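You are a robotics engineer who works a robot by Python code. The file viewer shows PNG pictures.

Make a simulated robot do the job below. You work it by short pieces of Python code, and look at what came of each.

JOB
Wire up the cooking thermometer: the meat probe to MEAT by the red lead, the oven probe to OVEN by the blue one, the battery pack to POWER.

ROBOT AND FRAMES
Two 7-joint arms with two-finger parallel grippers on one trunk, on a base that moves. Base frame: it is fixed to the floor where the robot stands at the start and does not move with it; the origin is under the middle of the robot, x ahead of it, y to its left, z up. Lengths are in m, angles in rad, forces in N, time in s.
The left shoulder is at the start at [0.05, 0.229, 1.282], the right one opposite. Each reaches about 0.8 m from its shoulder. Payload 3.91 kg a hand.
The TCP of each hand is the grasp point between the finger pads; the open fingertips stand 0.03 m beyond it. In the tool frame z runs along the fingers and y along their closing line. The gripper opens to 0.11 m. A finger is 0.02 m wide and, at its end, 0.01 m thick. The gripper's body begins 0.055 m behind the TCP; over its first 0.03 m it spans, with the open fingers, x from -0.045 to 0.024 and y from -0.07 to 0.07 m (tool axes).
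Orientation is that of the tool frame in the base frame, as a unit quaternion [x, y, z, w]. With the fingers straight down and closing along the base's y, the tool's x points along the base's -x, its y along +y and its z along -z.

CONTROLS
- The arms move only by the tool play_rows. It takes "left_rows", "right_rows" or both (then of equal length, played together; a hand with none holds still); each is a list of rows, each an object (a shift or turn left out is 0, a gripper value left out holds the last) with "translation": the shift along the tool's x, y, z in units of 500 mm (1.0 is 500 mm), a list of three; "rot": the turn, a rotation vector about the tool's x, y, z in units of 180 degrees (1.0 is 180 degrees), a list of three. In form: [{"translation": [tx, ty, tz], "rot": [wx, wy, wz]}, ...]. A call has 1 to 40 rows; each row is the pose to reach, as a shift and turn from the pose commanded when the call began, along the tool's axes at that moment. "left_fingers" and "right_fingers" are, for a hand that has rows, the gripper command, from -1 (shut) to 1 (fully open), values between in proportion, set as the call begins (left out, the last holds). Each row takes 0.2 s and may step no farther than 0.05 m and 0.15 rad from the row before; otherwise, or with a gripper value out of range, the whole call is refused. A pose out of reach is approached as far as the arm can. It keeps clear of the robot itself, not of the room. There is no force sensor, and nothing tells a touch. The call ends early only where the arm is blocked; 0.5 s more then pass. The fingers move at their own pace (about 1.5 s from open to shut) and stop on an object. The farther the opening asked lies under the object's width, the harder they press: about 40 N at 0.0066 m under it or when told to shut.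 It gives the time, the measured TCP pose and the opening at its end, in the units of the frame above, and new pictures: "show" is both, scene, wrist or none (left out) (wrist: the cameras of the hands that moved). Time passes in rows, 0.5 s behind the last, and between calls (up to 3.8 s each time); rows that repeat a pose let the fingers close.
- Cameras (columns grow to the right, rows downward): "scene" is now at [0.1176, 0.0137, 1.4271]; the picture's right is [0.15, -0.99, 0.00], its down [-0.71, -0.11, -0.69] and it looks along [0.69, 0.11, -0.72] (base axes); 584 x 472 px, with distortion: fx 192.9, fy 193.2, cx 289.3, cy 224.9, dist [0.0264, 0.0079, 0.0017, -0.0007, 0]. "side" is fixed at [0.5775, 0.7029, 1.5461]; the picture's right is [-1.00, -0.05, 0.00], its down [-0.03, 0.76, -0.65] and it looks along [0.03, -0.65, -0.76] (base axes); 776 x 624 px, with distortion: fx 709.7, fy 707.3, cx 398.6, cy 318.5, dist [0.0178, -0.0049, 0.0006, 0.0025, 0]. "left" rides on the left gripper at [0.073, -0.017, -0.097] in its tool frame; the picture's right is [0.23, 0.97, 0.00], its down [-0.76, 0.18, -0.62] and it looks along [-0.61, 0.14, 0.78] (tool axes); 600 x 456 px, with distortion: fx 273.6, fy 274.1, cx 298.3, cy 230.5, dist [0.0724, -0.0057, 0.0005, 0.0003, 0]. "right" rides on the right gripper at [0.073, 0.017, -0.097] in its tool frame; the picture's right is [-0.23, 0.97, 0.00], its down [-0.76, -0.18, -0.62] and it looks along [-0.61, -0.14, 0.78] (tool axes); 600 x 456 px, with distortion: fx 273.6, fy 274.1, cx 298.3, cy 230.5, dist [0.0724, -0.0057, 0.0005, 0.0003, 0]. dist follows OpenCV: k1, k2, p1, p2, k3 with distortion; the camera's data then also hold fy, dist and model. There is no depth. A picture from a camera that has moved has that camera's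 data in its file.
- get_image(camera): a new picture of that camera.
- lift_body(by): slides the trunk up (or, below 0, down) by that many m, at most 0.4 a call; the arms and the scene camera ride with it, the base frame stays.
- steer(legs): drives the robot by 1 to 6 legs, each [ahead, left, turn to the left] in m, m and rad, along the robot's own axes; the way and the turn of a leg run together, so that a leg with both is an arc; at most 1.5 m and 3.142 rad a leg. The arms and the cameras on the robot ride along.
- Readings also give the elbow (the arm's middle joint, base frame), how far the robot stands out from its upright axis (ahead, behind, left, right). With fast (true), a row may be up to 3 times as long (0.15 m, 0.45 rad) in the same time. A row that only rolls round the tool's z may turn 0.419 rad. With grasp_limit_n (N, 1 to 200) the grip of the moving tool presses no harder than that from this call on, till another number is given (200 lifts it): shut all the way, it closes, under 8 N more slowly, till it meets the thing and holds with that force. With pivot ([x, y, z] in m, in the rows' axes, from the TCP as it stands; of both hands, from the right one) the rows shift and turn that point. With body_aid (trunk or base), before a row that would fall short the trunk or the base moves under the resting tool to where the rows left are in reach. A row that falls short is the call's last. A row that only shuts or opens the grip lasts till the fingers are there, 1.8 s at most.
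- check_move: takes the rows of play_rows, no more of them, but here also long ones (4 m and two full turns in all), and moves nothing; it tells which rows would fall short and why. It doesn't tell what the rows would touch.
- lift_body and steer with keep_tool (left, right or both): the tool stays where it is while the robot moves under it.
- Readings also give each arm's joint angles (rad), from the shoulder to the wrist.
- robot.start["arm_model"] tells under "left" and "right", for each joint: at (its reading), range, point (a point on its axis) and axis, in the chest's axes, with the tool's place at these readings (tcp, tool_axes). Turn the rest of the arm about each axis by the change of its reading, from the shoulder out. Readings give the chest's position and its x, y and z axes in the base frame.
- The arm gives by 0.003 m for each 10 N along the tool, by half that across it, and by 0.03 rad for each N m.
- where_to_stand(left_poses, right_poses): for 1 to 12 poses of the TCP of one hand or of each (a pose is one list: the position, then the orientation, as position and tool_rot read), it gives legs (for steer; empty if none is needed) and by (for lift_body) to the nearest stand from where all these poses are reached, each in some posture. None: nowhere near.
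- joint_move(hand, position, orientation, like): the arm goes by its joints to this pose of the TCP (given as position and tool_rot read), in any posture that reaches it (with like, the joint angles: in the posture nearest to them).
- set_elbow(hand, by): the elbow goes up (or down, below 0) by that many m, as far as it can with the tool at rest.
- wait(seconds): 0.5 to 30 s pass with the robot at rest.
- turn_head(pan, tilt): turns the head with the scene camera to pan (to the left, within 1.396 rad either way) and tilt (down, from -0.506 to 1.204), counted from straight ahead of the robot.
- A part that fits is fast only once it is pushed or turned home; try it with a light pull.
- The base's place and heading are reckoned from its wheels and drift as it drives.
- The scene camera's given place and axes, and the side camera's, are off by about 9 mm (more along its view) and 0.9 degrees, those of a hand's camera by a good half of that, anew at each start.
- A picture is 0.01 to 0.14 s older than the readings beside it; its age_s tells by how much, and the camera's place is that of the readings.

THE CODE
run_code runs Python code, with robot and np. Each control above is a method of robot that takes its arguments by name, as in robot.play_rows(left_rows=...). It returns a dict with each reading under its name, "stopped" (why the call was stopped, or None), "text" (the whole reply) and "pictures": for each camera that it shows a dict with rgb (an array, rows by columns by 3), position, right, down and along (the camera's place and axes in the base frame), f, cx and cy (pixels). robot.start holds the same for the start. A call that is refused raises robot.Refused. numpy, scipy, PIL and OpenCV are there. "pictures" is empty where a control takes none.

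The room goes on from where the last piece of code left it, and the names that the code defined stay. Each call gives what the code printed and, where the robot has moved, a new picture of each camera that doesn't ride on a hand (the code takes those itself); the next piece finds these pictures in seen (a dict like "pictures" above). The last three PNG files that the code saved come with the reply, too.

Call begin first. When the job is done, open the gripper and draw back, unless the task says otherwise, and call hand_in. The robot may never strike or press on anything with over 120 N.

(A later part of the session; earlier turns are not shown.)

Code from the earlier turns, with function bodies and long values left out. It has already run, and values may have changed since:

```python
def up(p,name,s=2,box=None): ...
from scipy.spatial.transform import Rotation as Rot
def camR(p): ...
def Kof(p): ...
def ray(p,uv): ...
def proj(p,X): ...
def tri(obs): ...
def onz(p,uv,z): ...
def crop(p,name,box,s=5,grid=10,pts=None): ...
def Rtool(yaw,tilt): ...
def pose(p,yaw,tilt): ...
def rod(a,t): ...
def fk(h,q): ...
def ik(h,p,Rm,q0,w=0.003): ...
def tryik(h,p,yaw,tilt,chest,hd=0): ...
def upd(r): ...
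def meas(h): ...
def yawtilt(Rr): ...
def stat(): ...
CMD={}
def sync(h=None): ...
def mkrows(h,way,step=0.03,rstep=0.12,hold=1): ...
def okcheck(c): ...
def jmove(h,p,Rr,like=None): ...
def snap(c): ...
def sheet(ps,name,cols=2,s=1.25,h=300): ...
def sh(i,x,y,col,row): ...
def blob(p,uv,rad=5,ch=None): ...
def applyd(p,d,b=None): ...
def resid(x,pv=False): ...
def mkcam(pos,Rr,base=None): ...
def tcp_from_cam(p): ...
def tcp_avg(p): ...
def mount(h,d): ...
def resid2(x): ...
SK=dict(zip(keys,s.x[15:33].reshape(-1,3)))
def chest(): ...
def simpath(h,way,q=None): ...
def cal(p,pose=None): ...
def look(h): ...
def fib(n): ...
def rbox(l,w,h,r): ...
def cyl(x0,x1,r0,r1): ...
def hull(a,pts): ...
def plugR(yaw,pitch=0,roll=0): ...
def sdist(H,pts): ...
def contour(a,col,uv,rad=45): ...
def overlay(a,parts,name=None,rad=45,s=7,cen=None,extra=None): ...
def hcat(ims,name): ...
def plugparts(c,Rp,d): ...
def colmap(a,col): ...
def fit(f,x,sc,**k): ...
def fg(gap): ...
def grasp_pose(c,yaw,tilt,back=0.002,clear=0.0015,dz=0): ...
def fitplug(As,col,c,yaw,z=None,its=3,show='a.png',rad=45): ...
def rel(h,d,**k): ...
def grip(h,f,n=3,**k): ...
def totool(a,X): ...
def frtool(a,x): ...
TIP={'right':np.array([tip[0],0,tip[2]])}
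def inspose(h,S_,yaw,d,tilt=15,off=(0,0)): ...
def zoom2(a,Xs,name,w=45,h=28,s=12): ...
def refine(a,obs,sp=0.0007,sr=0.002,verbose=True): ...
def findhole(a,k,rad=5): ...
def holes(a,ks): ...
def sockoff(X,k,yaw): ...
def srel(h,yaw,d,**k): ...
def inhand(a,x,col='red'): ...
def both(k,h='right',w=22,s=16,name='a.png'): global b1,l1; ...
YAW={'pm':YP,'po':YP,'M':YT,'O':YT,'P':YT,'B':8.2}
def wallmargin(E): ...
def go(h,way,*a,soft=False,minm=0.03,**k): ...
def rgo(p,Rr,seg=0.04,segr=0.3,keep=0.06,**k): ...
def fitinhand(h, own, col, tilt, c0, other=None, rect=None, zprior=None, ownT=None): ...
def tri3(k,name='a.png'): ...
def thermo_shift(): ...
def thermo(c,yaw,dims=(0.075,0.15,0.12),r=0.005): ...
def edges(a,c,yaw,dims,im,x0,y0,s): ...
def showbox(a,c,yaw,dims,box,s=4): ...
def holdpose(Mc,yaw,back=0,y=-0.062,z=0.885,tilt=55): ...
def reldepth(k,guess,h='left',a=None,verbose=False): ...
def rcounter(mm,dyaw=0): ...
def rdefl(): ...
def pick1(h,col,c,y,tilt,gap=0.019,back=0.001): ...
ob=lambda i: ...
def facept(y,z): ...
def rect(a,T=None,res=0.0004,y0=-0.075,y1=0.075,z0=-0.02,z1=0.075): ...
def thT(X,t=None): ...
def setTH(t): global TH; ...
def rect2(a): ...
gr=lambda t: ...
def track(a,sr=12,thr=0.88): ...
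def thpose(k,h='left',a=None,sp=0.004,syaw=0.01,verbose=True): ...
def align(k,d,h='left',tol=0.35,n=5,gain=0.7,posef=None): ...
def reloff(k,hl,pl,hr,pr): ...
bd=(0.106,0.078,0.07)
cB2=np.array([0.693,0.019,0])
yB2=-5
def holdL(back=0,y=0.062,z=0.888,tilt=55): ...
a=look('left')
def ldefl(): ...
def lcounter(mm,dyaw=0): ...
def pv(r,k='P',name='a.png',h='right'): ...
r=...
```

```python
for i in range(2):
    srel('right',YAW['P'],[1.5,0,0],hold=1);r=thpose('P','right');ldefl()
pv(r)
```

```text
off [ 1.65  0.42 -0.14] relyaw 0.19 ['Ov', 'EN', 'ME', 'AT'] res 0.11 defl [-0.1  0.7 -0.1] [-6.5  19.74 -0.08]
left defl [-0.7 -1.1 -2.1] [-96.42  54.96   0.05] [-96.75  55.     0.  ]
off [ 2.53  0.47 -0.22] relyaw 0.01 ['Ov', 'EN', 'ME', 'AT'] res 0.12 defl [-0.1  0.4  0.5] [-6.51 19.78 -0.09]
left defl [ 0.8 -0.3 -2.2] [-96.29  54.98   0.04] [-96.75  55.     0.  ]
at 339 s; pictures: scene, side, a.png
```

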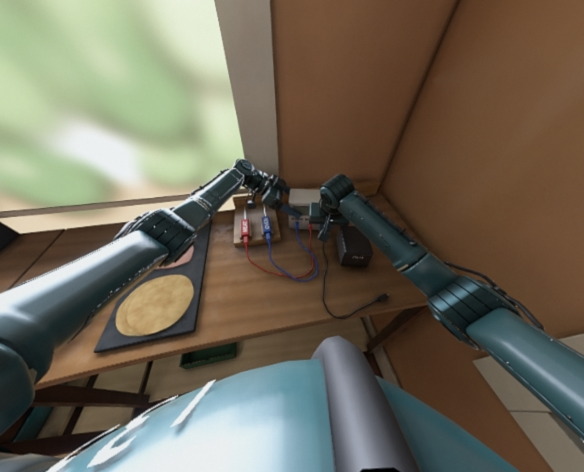

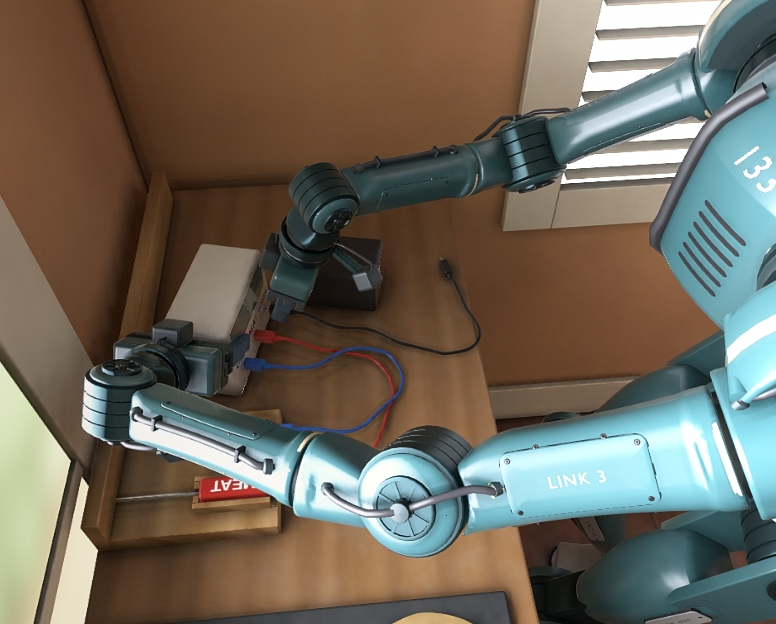

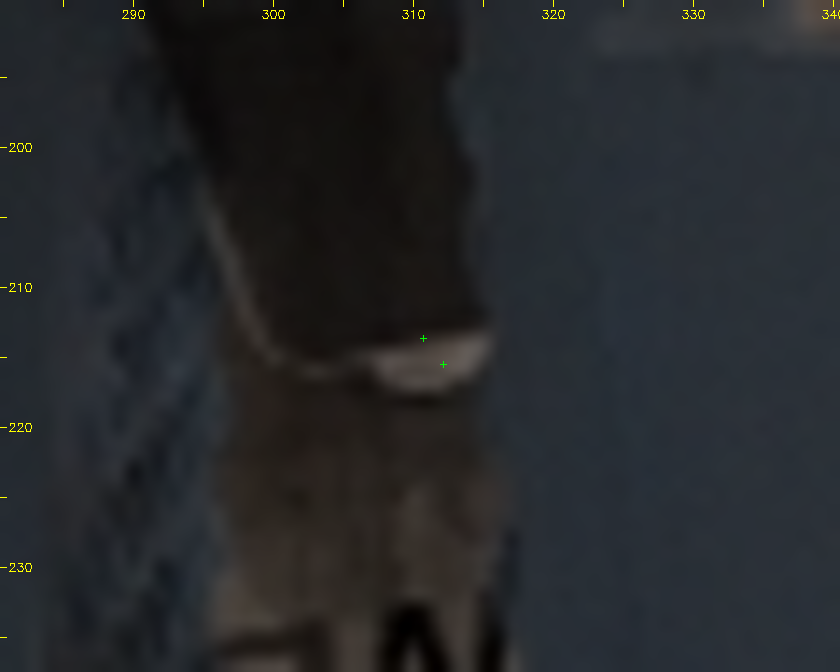

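```python
for i in range(4):
    if i%2==0: lcounter(0.4,-0.35)
    srel('right',YAW['P'],[2,0,0],hold=1);r=thpose('P','right');ldefl()
pv(r);up(r,'r.png')
```

```text
off [ 3.86  0.48 -0.34] relyaw -0.07 ['Ov', 'EN', 'ME', 'AT'] res 0.11 defl [0.1 0.3 0.3] [-6.6  19.54 -0.09]
left defl [ 1.3 -0.2 -2.1] [-96.21  54.94   0.07] [-97.1  55.    0. ]
off [ 4.32  0.47 -0.31] relyaw -0.21 ['Ov', 'EN', 'ME', 'AT'] res 0.11 defl [-1.   0.9  0. ] [-6.42 19.54 -0.04]
left defl [ 0.8 -0.5 -1.6] [-96.    55.02   0.07] [-97.1  55.    0. ]
off [ 4.74  0.5  -0.36] relyaw -0.21 ['Ov', 'EN', 'ME', 'AT'] res 0.12 defl [-1.8  0.   0.2] [-6.38 19.43  0.  ]
left defl [ 1.9 -0.9 -1.7] [-95.92  55.01   0.06] [-97.45  55.     0.  ]
off [ 5.73  0.51 -0.37] relyaw -0.49 ['Ov', 'EN', 'ME', 'AT'] res 0.12 defl [-1.3 -0.1  0.8] [-6.44 19.4  -0.05]
left defl [ 3.3  0.4 -0.4] [-95.56  55.01   0.28] [-97.45  55.     0.  ]
at 342 s; pictures: scene, side, a.png, r.png
```

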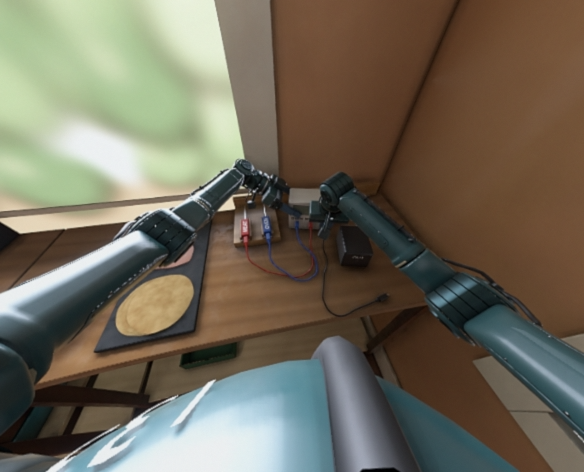

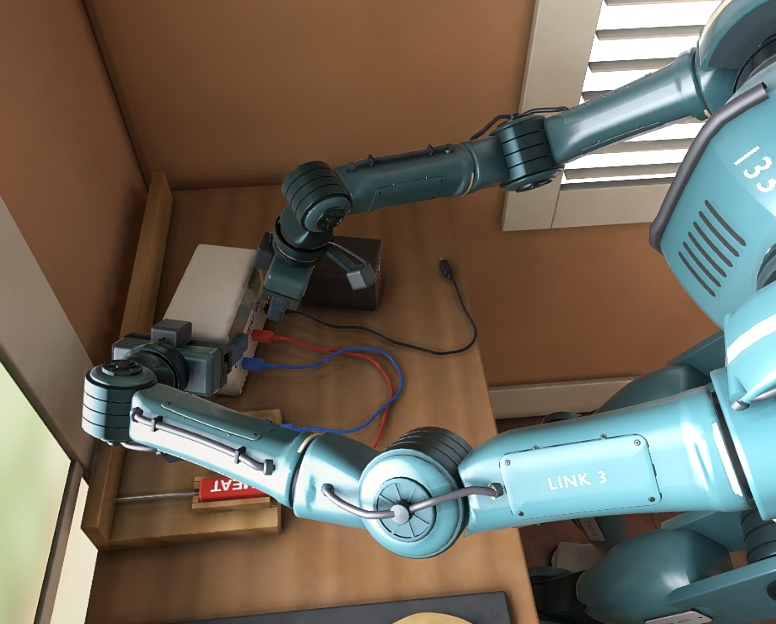

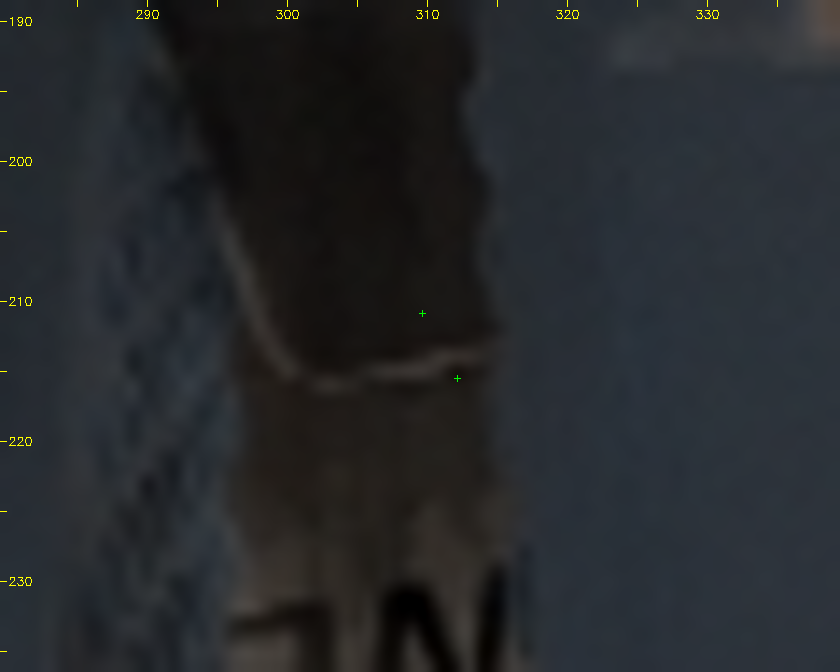

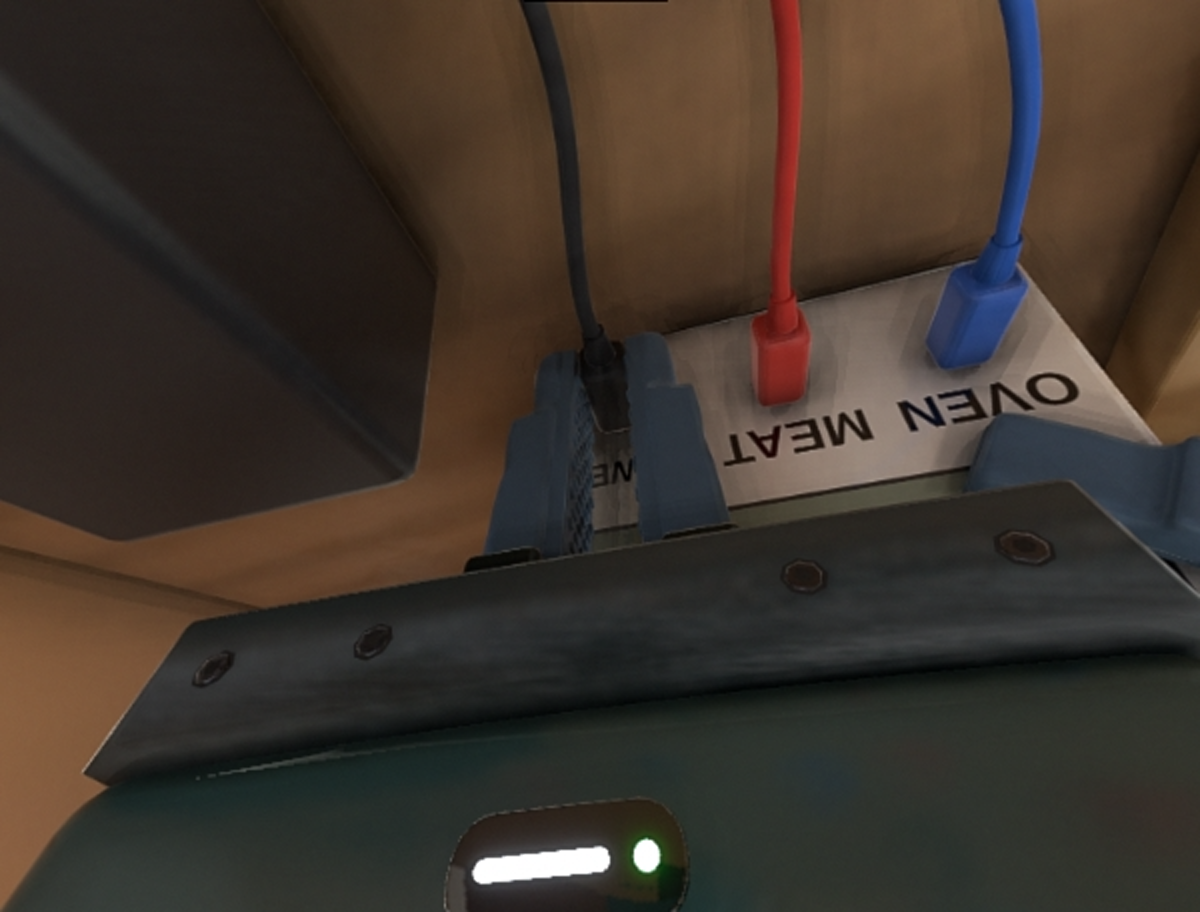

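```python
tp_=lambda: thpose('P','right',sp=0.02,syaw=0.03)
r=tp_()
for i in range(4):
    lcounter(0.6,-0.5)
    srel('right',YAW['P'],[0.8,0,0],hold=1);r=tp_();ldefl()
pv(r);up(r,'r.png')
```

```text
off [ 5.27  0.4  -0.14] relyaw -0.7 ['Ov', 'EN', 'ME', 'AT'] res 0.11 defl [-1.3 -0.1  0.8] [-6.44 19.4  -0.05]
off [ 5.42  0.4  -0.12] relyaw -0.51 ['Ov', 'EN', 'ME', 'AT'] res 0.11 defl [-2.1  0.1  0.7] [-6.44 19.43 -0.05]
left defl [ 4.2  1.  -1.4] [-95.85  54.99   0.32] [-97.95  55.     0.  ]
off [ 7.87  0.38 -0.17] relyaw -0.14 ['Ov', 'EN', 'ME', 'AT'] res 0.11 defl [-1.9  0.6  0. ] [-6.45 19.55 -0.03]
left defl [ 5.5  0.1 -0.6] [-96.1   55.04   0.43] [-98.45  55.     0.  ]
off [ 9.49  0.47 -0.32] relyaw 0.5 ['Ov', 'EN', 'ME', 'AT'] res 0.12 defl [-1.4  1.4 -0.4] [-6.34 19.47  0.09]
left defl [ 5.2  0.1 -1. ] [-96.44  55.     0.49] [-98.95  55.     0.  ]
off [ 9.5   0.46 -0.28] relyaw 0.59 ['Ov', 'EN', 'ME', 'AT'] res 0.12 defl [-2.4  1.4 -0.4] [-6.34 19.46  0.04]
left defl [ 5.7  0.4 -1.3] [-96.76  54.97   0.63] [-99.45  55.     0.  ]
at 347 s; pictures: scene, side, a.png, r.png
```

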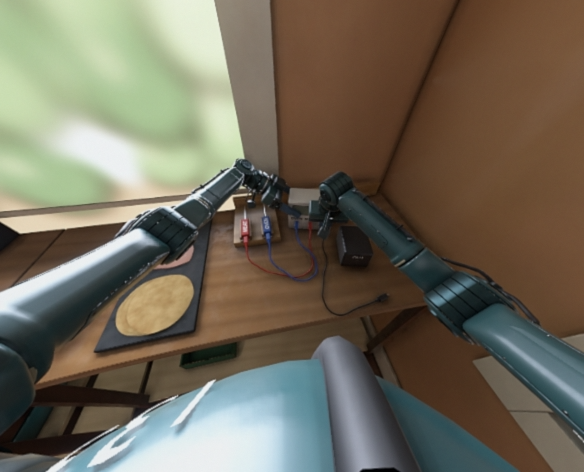

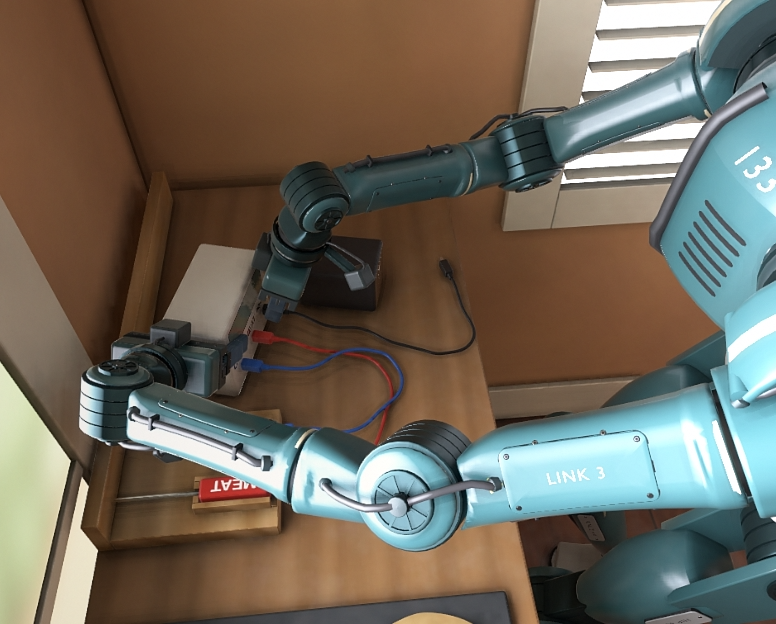

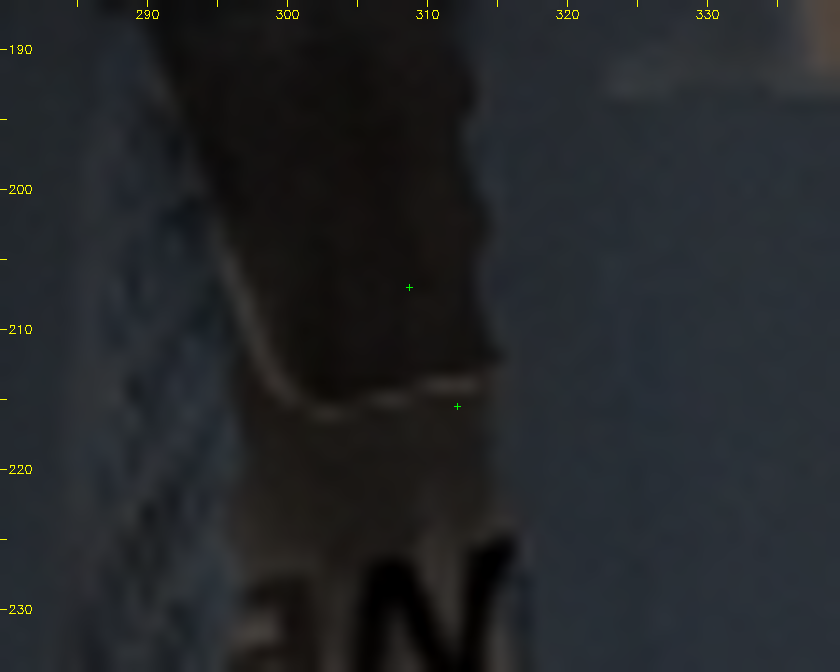

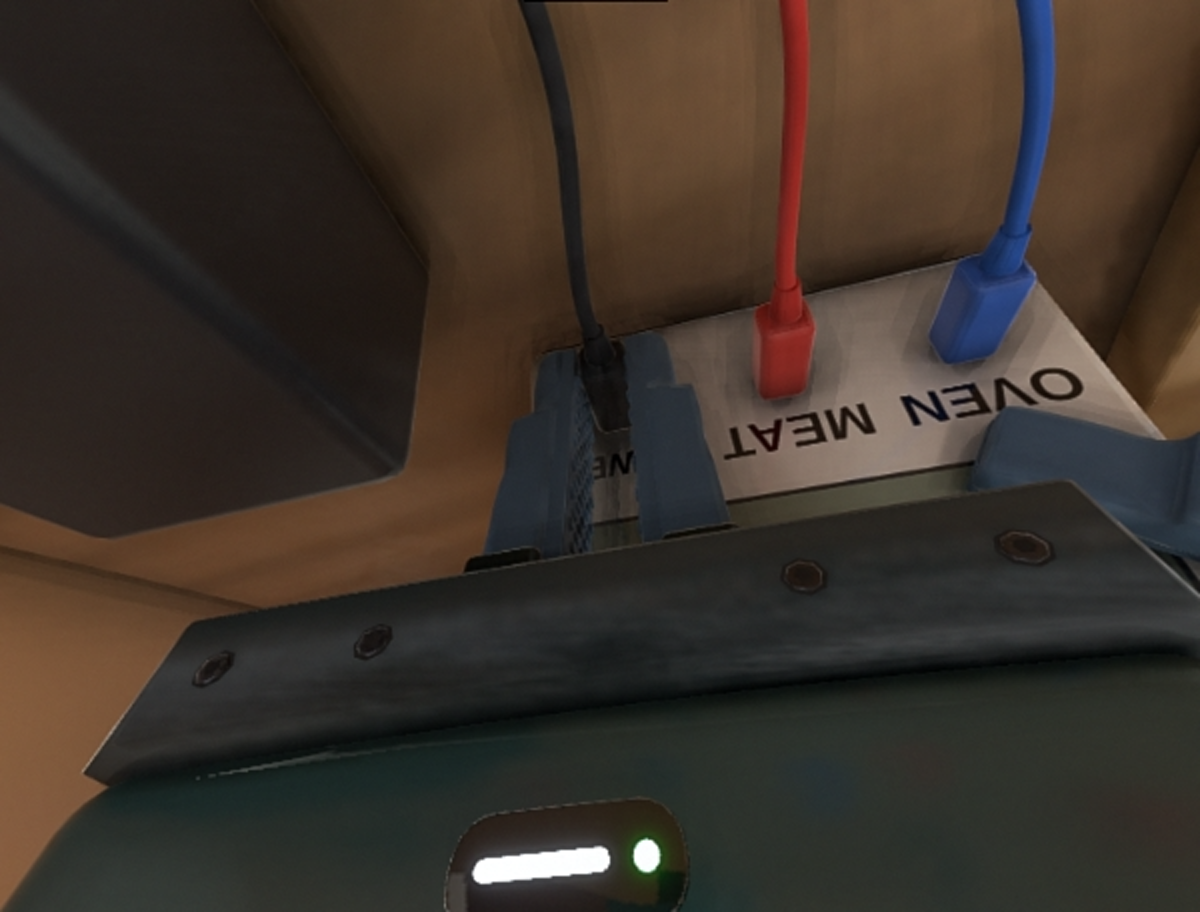

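```python
srel('right',YAW['P'],[1.5,0,0],hold=1);r=tp_();ldefl()
# relax stepwise
for i in range(3):
    lcounter(-1.05,0.9);srel('right',YAW['P'],[-2.3,0,0],hold=1);r=tp_();ldefl()
for i in range(2):
    srel('right',YAW['P'],[-1.5,0,0],hold=1);r=tp_();ldefl()
```

```text
off [ 9.34  0.41 -0.21] relyaw 0.5 ['Ov', 'EN', 'ME', 'AT'] res 0.12 defl [-3.9  1.6  0.3] [-6.32 19.32  0.01]
left defl [ 6.2  0.1 -1. ] [-96.51  54.97   0.69] [-99.45  55.     0.  ]
off [ 9.15  0.33 -0.05] relyaw 0.25 ['Ov', 'EN', 'ME', 'AT'] res 0.11 defl [-0.6  1.9  0. ] [-6.18 19.53 -0.03]
left defl [ 5.1  0.3 -1.1] [-96.4   54.99   0.6 ] [-98.55  55.     0.  ]
off [ 9.4   0.42 -0.24] relyaw 0.37 ['Ov', 'EN', 'ME', 'AT'] res 0.12 defl [-0.1  1.3  0.1] [-6.37 19.65  0.08]
left defl [ 2.5  0.5 -1.1] [-96.47  55.01   0.52] [-97.65  55.     0.  ]
off [ 9.63  0.55 -0.5 ] relyaw 0.62 ['Ov', 'EN', 'ME', 'AT'] res 0.13 defl [ 0.9 -0.2  0.2] [-6.55 19.99 -0.08]
left defl [ 0.9 -1.3 -1. ] [-96.7   54.83  -0.09] [-96.75  55.     0.  ]
off [ 9.66  0.56 -0.47] relyaw 0.71 ['Ov', 'EN', 'ME', 'AT'] res 0.13 defl [ 2.   0.5 -0.6] [-6.46 20.17 -0.11]
left defl [ 1.  -1.3 -1. ] [-96.85  54.72   0.02] [-96.75  55.     0.  ]
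off [10.05  0.69 -0.69] relyaw 1.06 ['Ov', 'EN', 'ME', 'AT'] res 0.14 defl [2.3 0.3 0.1] [-6.53 20.34 -0.02]
left defl [ 0.3 -0.9 -1.2] [-97.07  54.68   0.04] [-96.75  55.     0.  ]
at 353 s; pictures: scene, side
```

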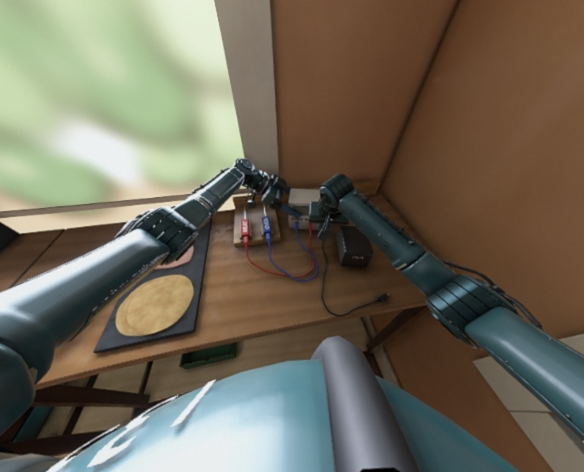

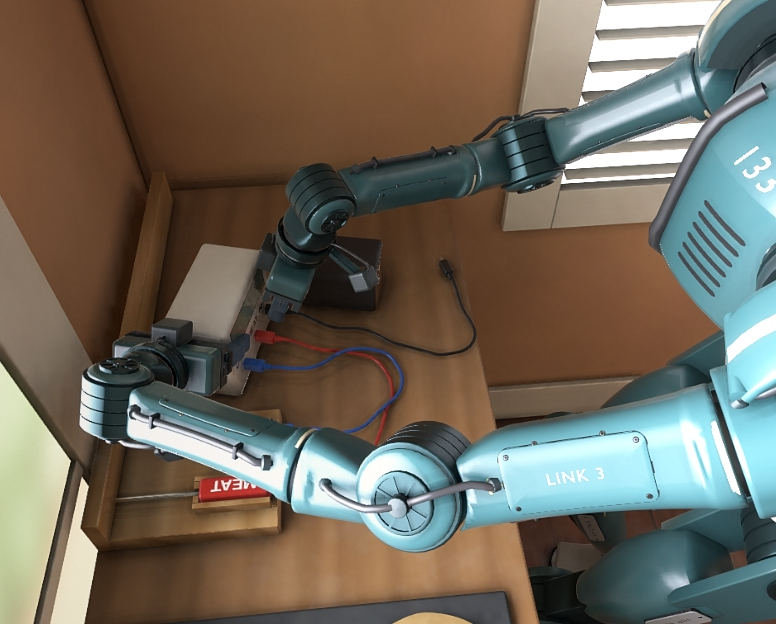

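```python
srel('right',YAW['P'],[3,0,0],hold=1);r=tp_()
print(grip('right',fg(0.021),2))
p,Rr=CMD['right'];rgo(p-Rr.apply([0,0,0.03]),Rr,step=0.015)
p,Rr=CMD['right'];rgo(p+plugR(YAW['P']).apply([-0.025,0,0.02]),Rr,step=0.02)
print(grip('left',fg(0.104),3,grasp_limit_n=200))
p,Rr=CMD['left'];go('left',(p-Rr.apply([0,0,0.06]),Rr),step=0.02)
a=look('left');up(a,'l.png');b=look('right');up(b,'r.png');stat()
```

```text
off [10.37  0.79 -0.97] relyaw 0.97 ['Ov', 'EN', 'ME', 'AT'] res 0.16 defl [ 1.   0.9 -0.2] [-6.52 20.09 -0.1 ]
0.0209
elbow [0.4561, -0.0677, 0.9887] 0.132
elbow [0.4464, -0.074, 0.9843] 0.127
0.1043
left [0.8496 0.2433 0.9231] [-96.82  55.19   0.09] gap 0.1043 q [1.066, 0.309, -0.649, 0.668, 1.655, -1.428, -1.452] elb [0.5759, 0.4754, 1.0388]
right [0.7291 0.0987 0.9099] [-6.64 20.08  0.01] gap 0.0209 q [0.874, 0.127, -0.86, 1.501, 0.492, -1.738, 0.791] elb [0.4464, -0.074, 0.9843]
t 358.1 base [0.2013, 0.2311, -0.184] chest [0.2057, 0.2277, 1.1705] out [0.697, 0.295, 0.378, 0.321]
at 358 s; pictures: scene, side, l.png, r.png
```

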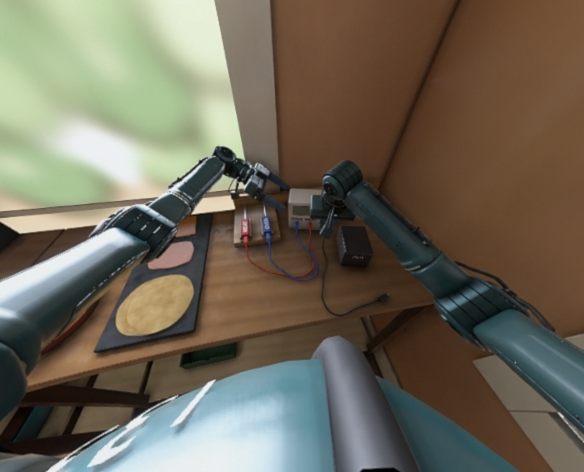

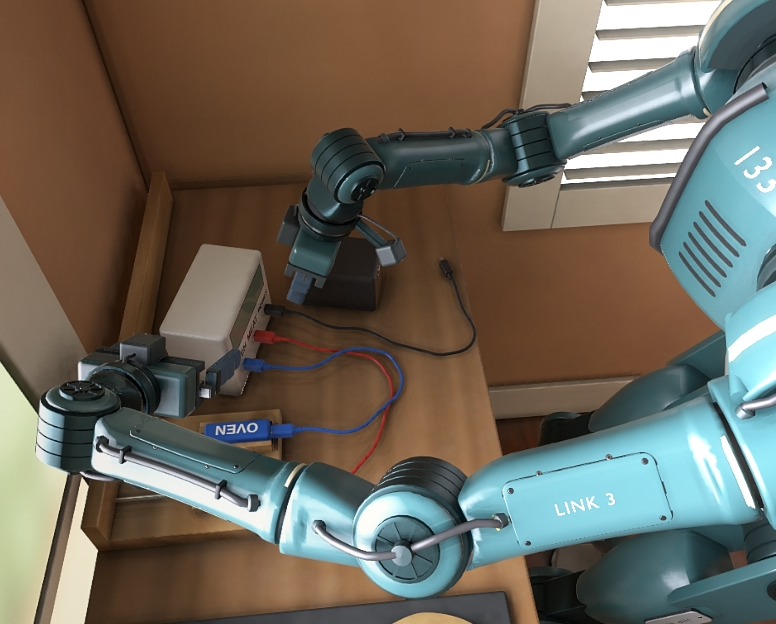

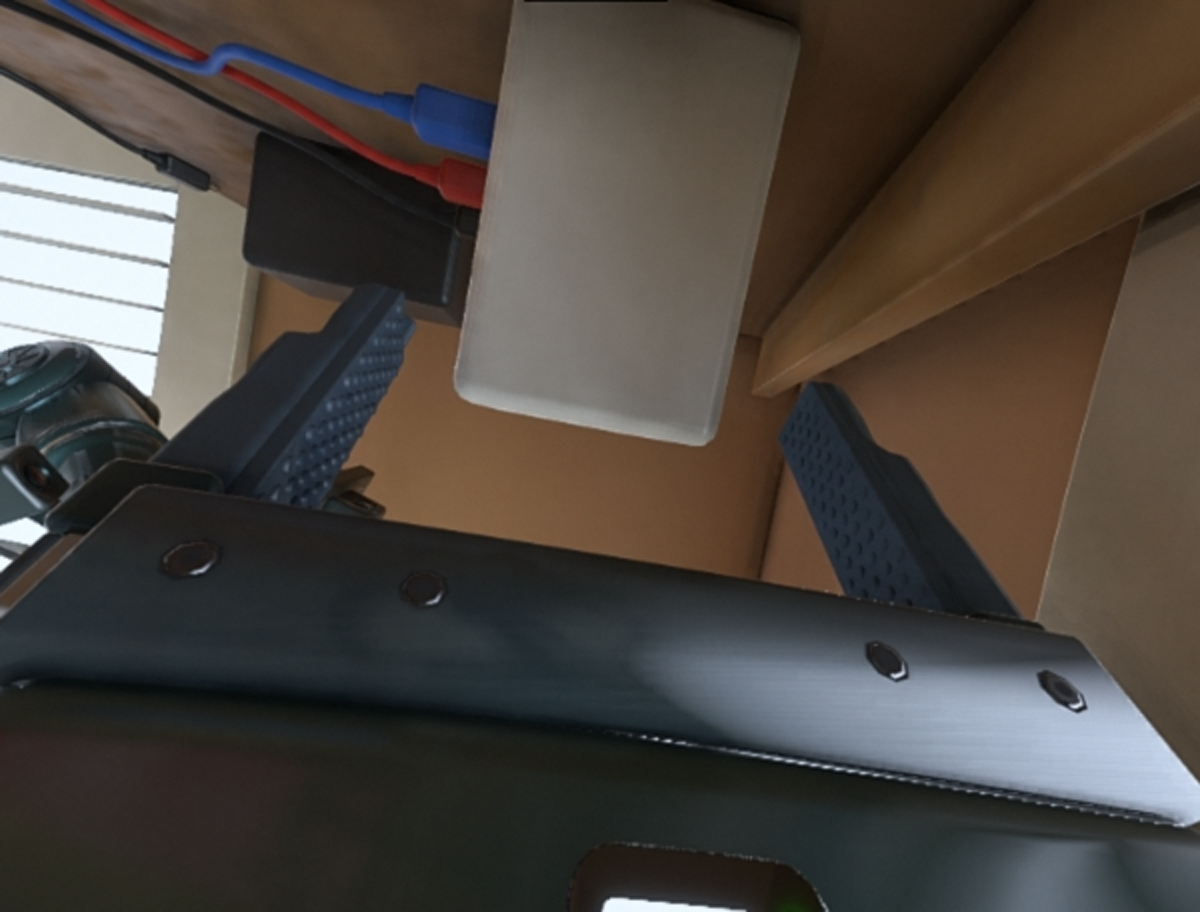

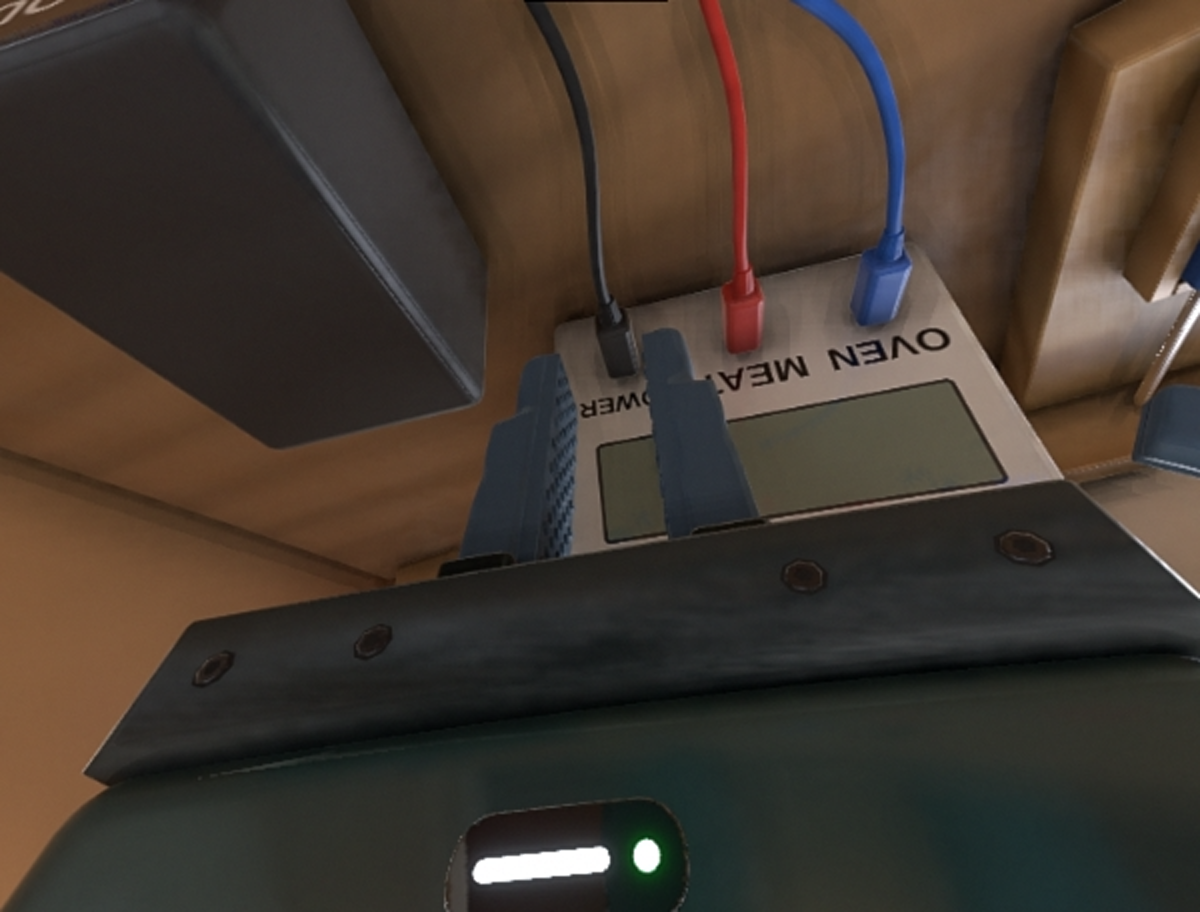

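```python
go('left',[((0.78,0.30,0.99),Rtool(-88,42)),((0.66,0.28,1.0),Rtool(-60,25))],step=0.03)
grip('right',fg(0.08),1)
rgo((0.68,0.07,0.95),Rtool(-5,20),seg=0.08)
for w in [((0.585,0.02,0.93),Rtool(-5,20)),((0.575,0.02,0.885),Rtool(-5,20))]:
    o=simpath('right',[w]);print(o[-1][0],wallmargin(o[-1][0]),np.round(o[-1][2],2))
stat()
```

```text
elbow [0.4391, -0.117, 0.9889] 0.085
[ 0.3575 -0.1781  0.9588] 0.035277964523279914 [ 0.63  0.52 -0.75  2.19  0.64 -1.93  0.9 ]
[ 0.3298 -0.1853  0.9481] 0.03189760976487738 [ 0.53  0.57 -0.81  2.18  0.56 -1.81  0.9 ]
left [0.6613 0.2779 1.0003] [-60.06  24.92   0.01] gap 0.1043 q [0.967, 0.761, -0.846, 2.103, 1.208, -1.59, 0.239] elb [0.5313, 0.6057, 1.0506]
right [0.6821 0.071  0.9515] [-5.26 19.84 -0.13] gap 0.0806 q [0.869, 0.26, -0.826, 1.777, 0.604, -1.897, 0.838] elb [0.4391, -0.117, 0.9889]
t 363.5 base [0.2013, 0.2311, -0.184] chest [0.2055, 0.2286, 1.1727] out [0.521, 0.295, 0.503, 0.36]
at 364 s; pictures: scene, side
```

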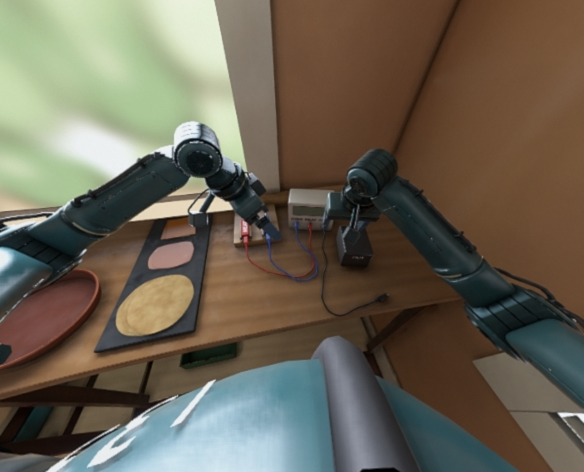

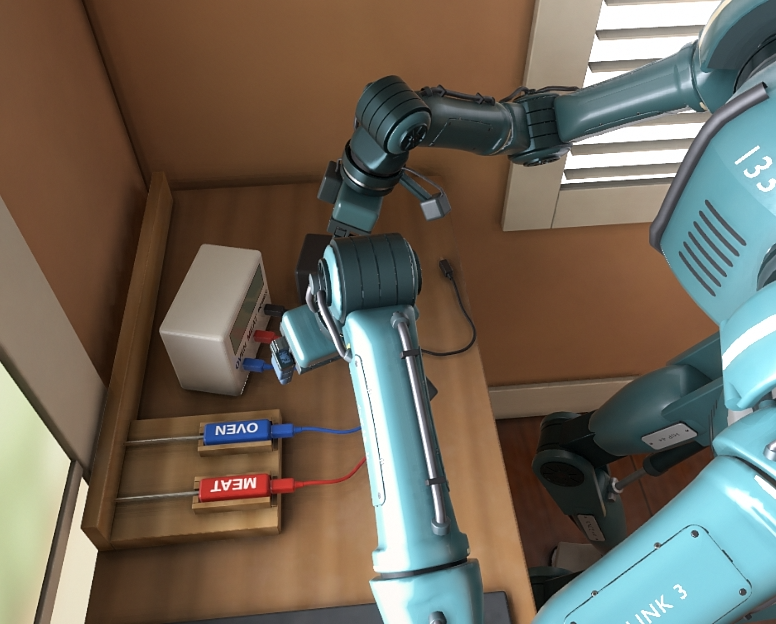

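```python
def simw(h,way):
    for i in range(len(way)):
        o=simpath(h,way[:i+1]);c,Rc=chest();W=Rc@fk(h,o[-1][2])[2][5]+c;a=Rc@fk(h,o[-1][2])[0]+c
        print('E',np.round(o[-1][0],3),'minm %.3f'%min(wallmargin(e[0]) for e in o),'W',np.round(W,3),'wm %.3f'%wallmargin(W),'err %.4f'%np.linalg.norm(a-way[i][0]),np.round(o[-1][2],2))
simw('right',[((0.73,0.03,0.96),Rtool(40,15)),((0.758,0.0,0.94),Rtool(85,30)),((0.758,0.005,0.85),Rtool(85,30))])
print()
simw('right',[((0.73,0.03,0.96),Rtool(40,15)),((0.758,0.0,0.94),Rtool(85,30)),((0.62,-0.06,0.92),Rtool(85,35))])
```

```text
E [ 0.452 -0.144  1.032] minm 0.056 W [ 0.692 -0.002  1.144] wm 0.165 err 0.0000 [ 1.03  0.35 -0.81  1.46  0.98 -1.73 -0.1 ]
E [ 0.459 -0.144  1.045] minm 0.047 W [ 0.75  -0.095  1.105] wm 0.064 err 0.0000 [ 1.08  0.34 -0.74  1.04  1.32 -1.64 -1.19]
E [ 0.451 -0.127  1.016] minm 0.047 W [ 0.75  -0.09   1.015] wm 0.069 err 0.0000 [ 0.98  0.29 -0.78  0.9   1.28 -1.48 -1.32]

E [ 0.452 -0.144  1.032] minm 0.056 W [ 0.692 -0.002  1.144] wm 0.165 err 0.0000 [ 1.03  0.35 -0.81  1.46  0.98 -1.73 -0.1 ]
E [ 0.459 -0.144  1.045] minm 0.047 W [ 0.75  -0.095  1.105] wm 0.064 err 0.0000 [ 1.08  0.34 -0.74  1.04  1.32 -1.64 -1.19]
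E [ 0.328 -0.236  0.999] minm -0.018 W [ 0.611 -0.169  1.076] wm 0.009 err 0.0000 [ 0.66  0.76 -0.54  1.66  1.52 -1.61 -1.1 ]
at 364 s; pictures: none, as the robot has not moved
```

```python
grip('right',-1,1)
rgo((0.73,0.03,0.96),Rtool(40,15),seg=0.06,segr=0.4,keep=0.055)
rgo((0.758,0.0,0.94),Rtool(85,28),seg=0.06,segr=0.4,keep=0.055)
grip('left',fg(0.08),1)
way=[((0.60,0.15,0.96),Rtool(-30,25)),((0.585,0.06,0.92),Rtool(-15,22))]
simw('left',way+[((0.57,0.03,0.875),Rtool(-5,20))])
go('left',way);stat();a=look('left');up(a,'l.png')
```

```text
wall margin pred 0.064 got 0.064
wall margin pred 0.056 got 0.055
elbow [0.4543, -0.145, 1.0337] 0.055
elbow lowered [0.4513, -0.0939, 0.9902] 0.106
elbow [0.4628, -0.1181, 1.0236] 0.081
E [0.559 0.462 1.006] minm 0.647 W [0.53  0.19  1.132] wm 0.379 err 0.0000 [ 0.97  0.27 -1.13  2.06  0.71 -1.85  1.06]
E [0.539 0.361 0.997] minm 0.549 W [0.516 0.078 1.096] wm 0.270 err 0.0000 [ 0.95 -0.06 -1.24  1.7   0.55 -1.87  1.31]
E [0.514 0.328 0.983] minm 0.519 W [0.505 0.036 1.054] wm 0.228 err 0.0000 [ 0.88 -0.18 -1.29  1.5   0.46 -1.83  1.47]
left [0.583  0.0577 0.9226] [-14.8   21.81   0.28] gap 0.08 q [1.0, -0.051, -1.283, 1.693, 0.613, -1.852, 1.365] elb [0.5452, 0.3639, 1.01]
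right [0.758  0.0006 0.94  ] [84.71 27.94 -0.1 ] gap 0.0 q [1.009, 0.243, -0.522, 1.058, 1.084, -1.758, -1.206] elb [0.4628, -0.1181, 1.0236]
t 375.0 base [0.2013, 0.2311, -0.184] chest [0.2046, 0.2278, 1.1726] out [0.647, 0.295, 0.295, 0.362]
at 375 s; pictures: scene, side, l.png
```

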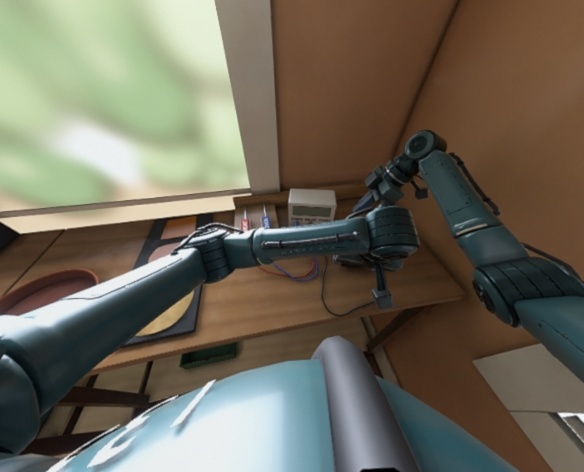

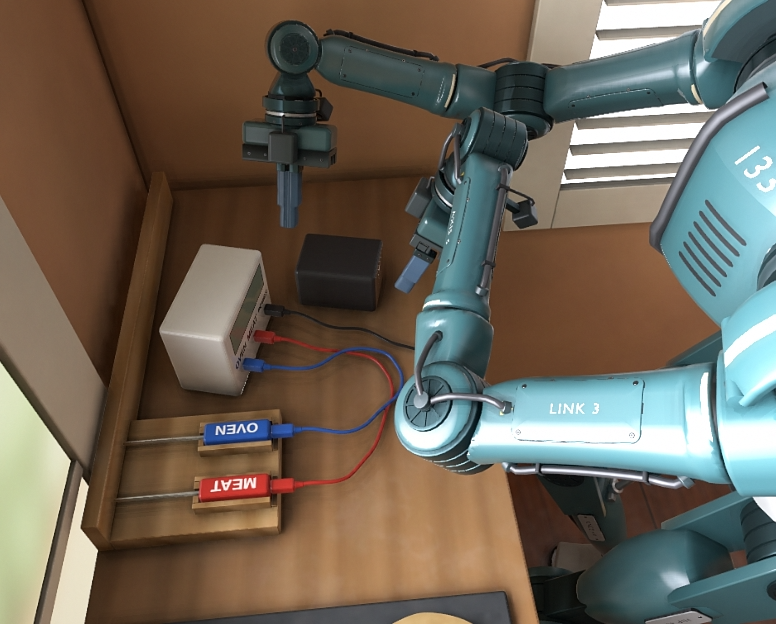

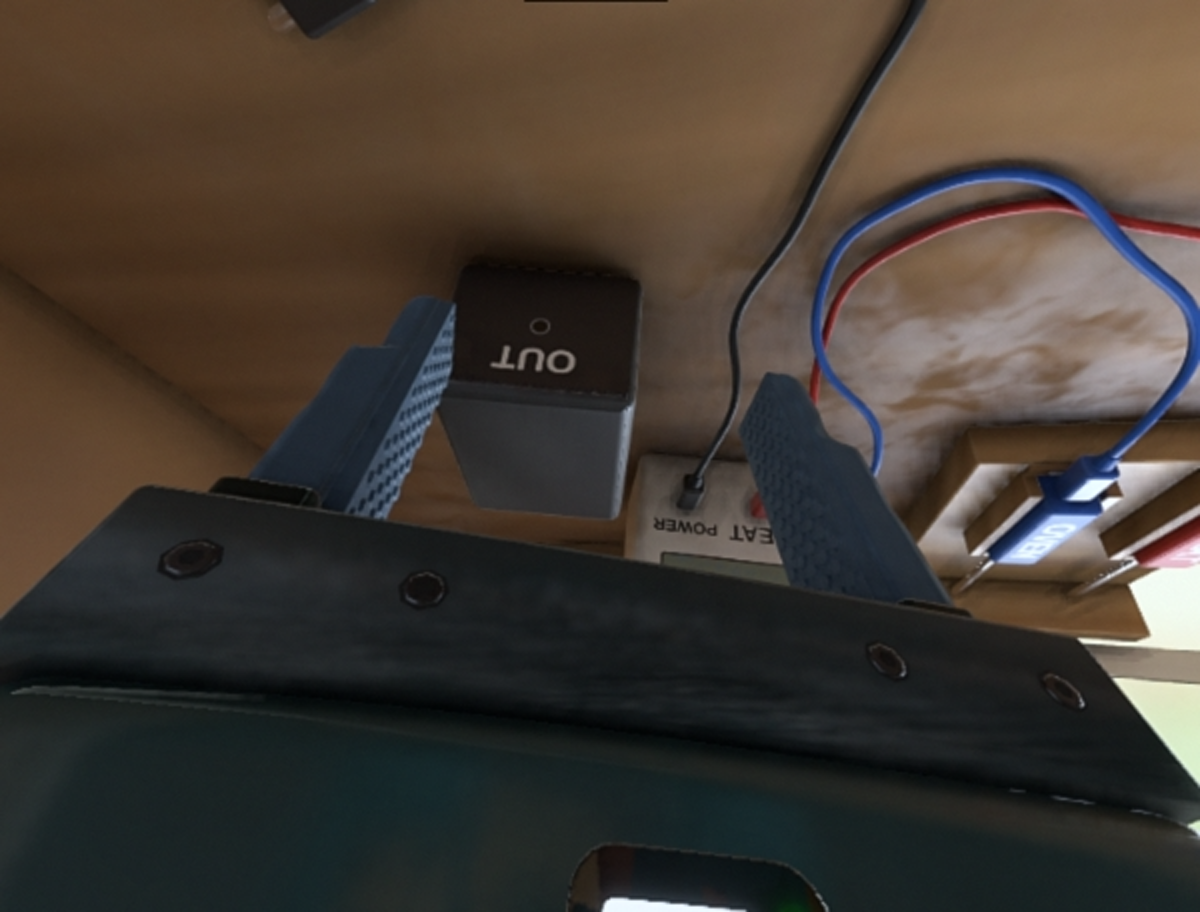

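```python
bv1=a
go('left',((0.595,0.028,0.866),Rtool(-5,20)),step=0.02);stat();bv2=look('left');up(bv2,'l.png')
X0=np.array([0.640,0.023,0.8352]);ims=[]
for v in(bv1,bv2):
    u,w=proj(v,X0);ims.append(crop(v,None,(u-35,w-25,u+35,w+45),10,5,pts=[(u,w)]))
hcat(ims,'a.png')
print(bd,cB2,yB2)
hcat([showbox(bv1,np.r_[cB2[:2],cB2[2] if len(cB2)>2 else 0.835],yB2,bd,(200,110,350,280),5),showbox(bv2,np.r_[cB2[:2],cB2[2] if len(cB2)>2 else 0.835],yB2,bd,(200,130,380,290),5)],'b.png')
```

```text
left [0.5956 0.0294 0.865 ] [-5.09 19.82  0.19] gap 0.08 q [0.934, -0.159, -1.316, 1.421, 0.525, -1.749, 1.45] elb [0.5281, 0.3333, 0.9919]
right [0.7579 0.0004 0.94  ] [84.61 28.04 -0.16] gap 0.0 q [1.009, 0.243, -0.522, 1.058, 1.084, -1.758, -1.206] elb [0.4628, -0.1181, 1.0236]
t 376.4 base [0.2013, 0.2311, -0.184] chest [0.2046, 0.2276, 1.1726] out [0.647, 0.295, 0.295, 0.362]
(0.106, 0.078, 0.07) [0.693 0.019 0.   ] -5
at 376 s; pictures: scene, side, l.png, a.png, b.png
```

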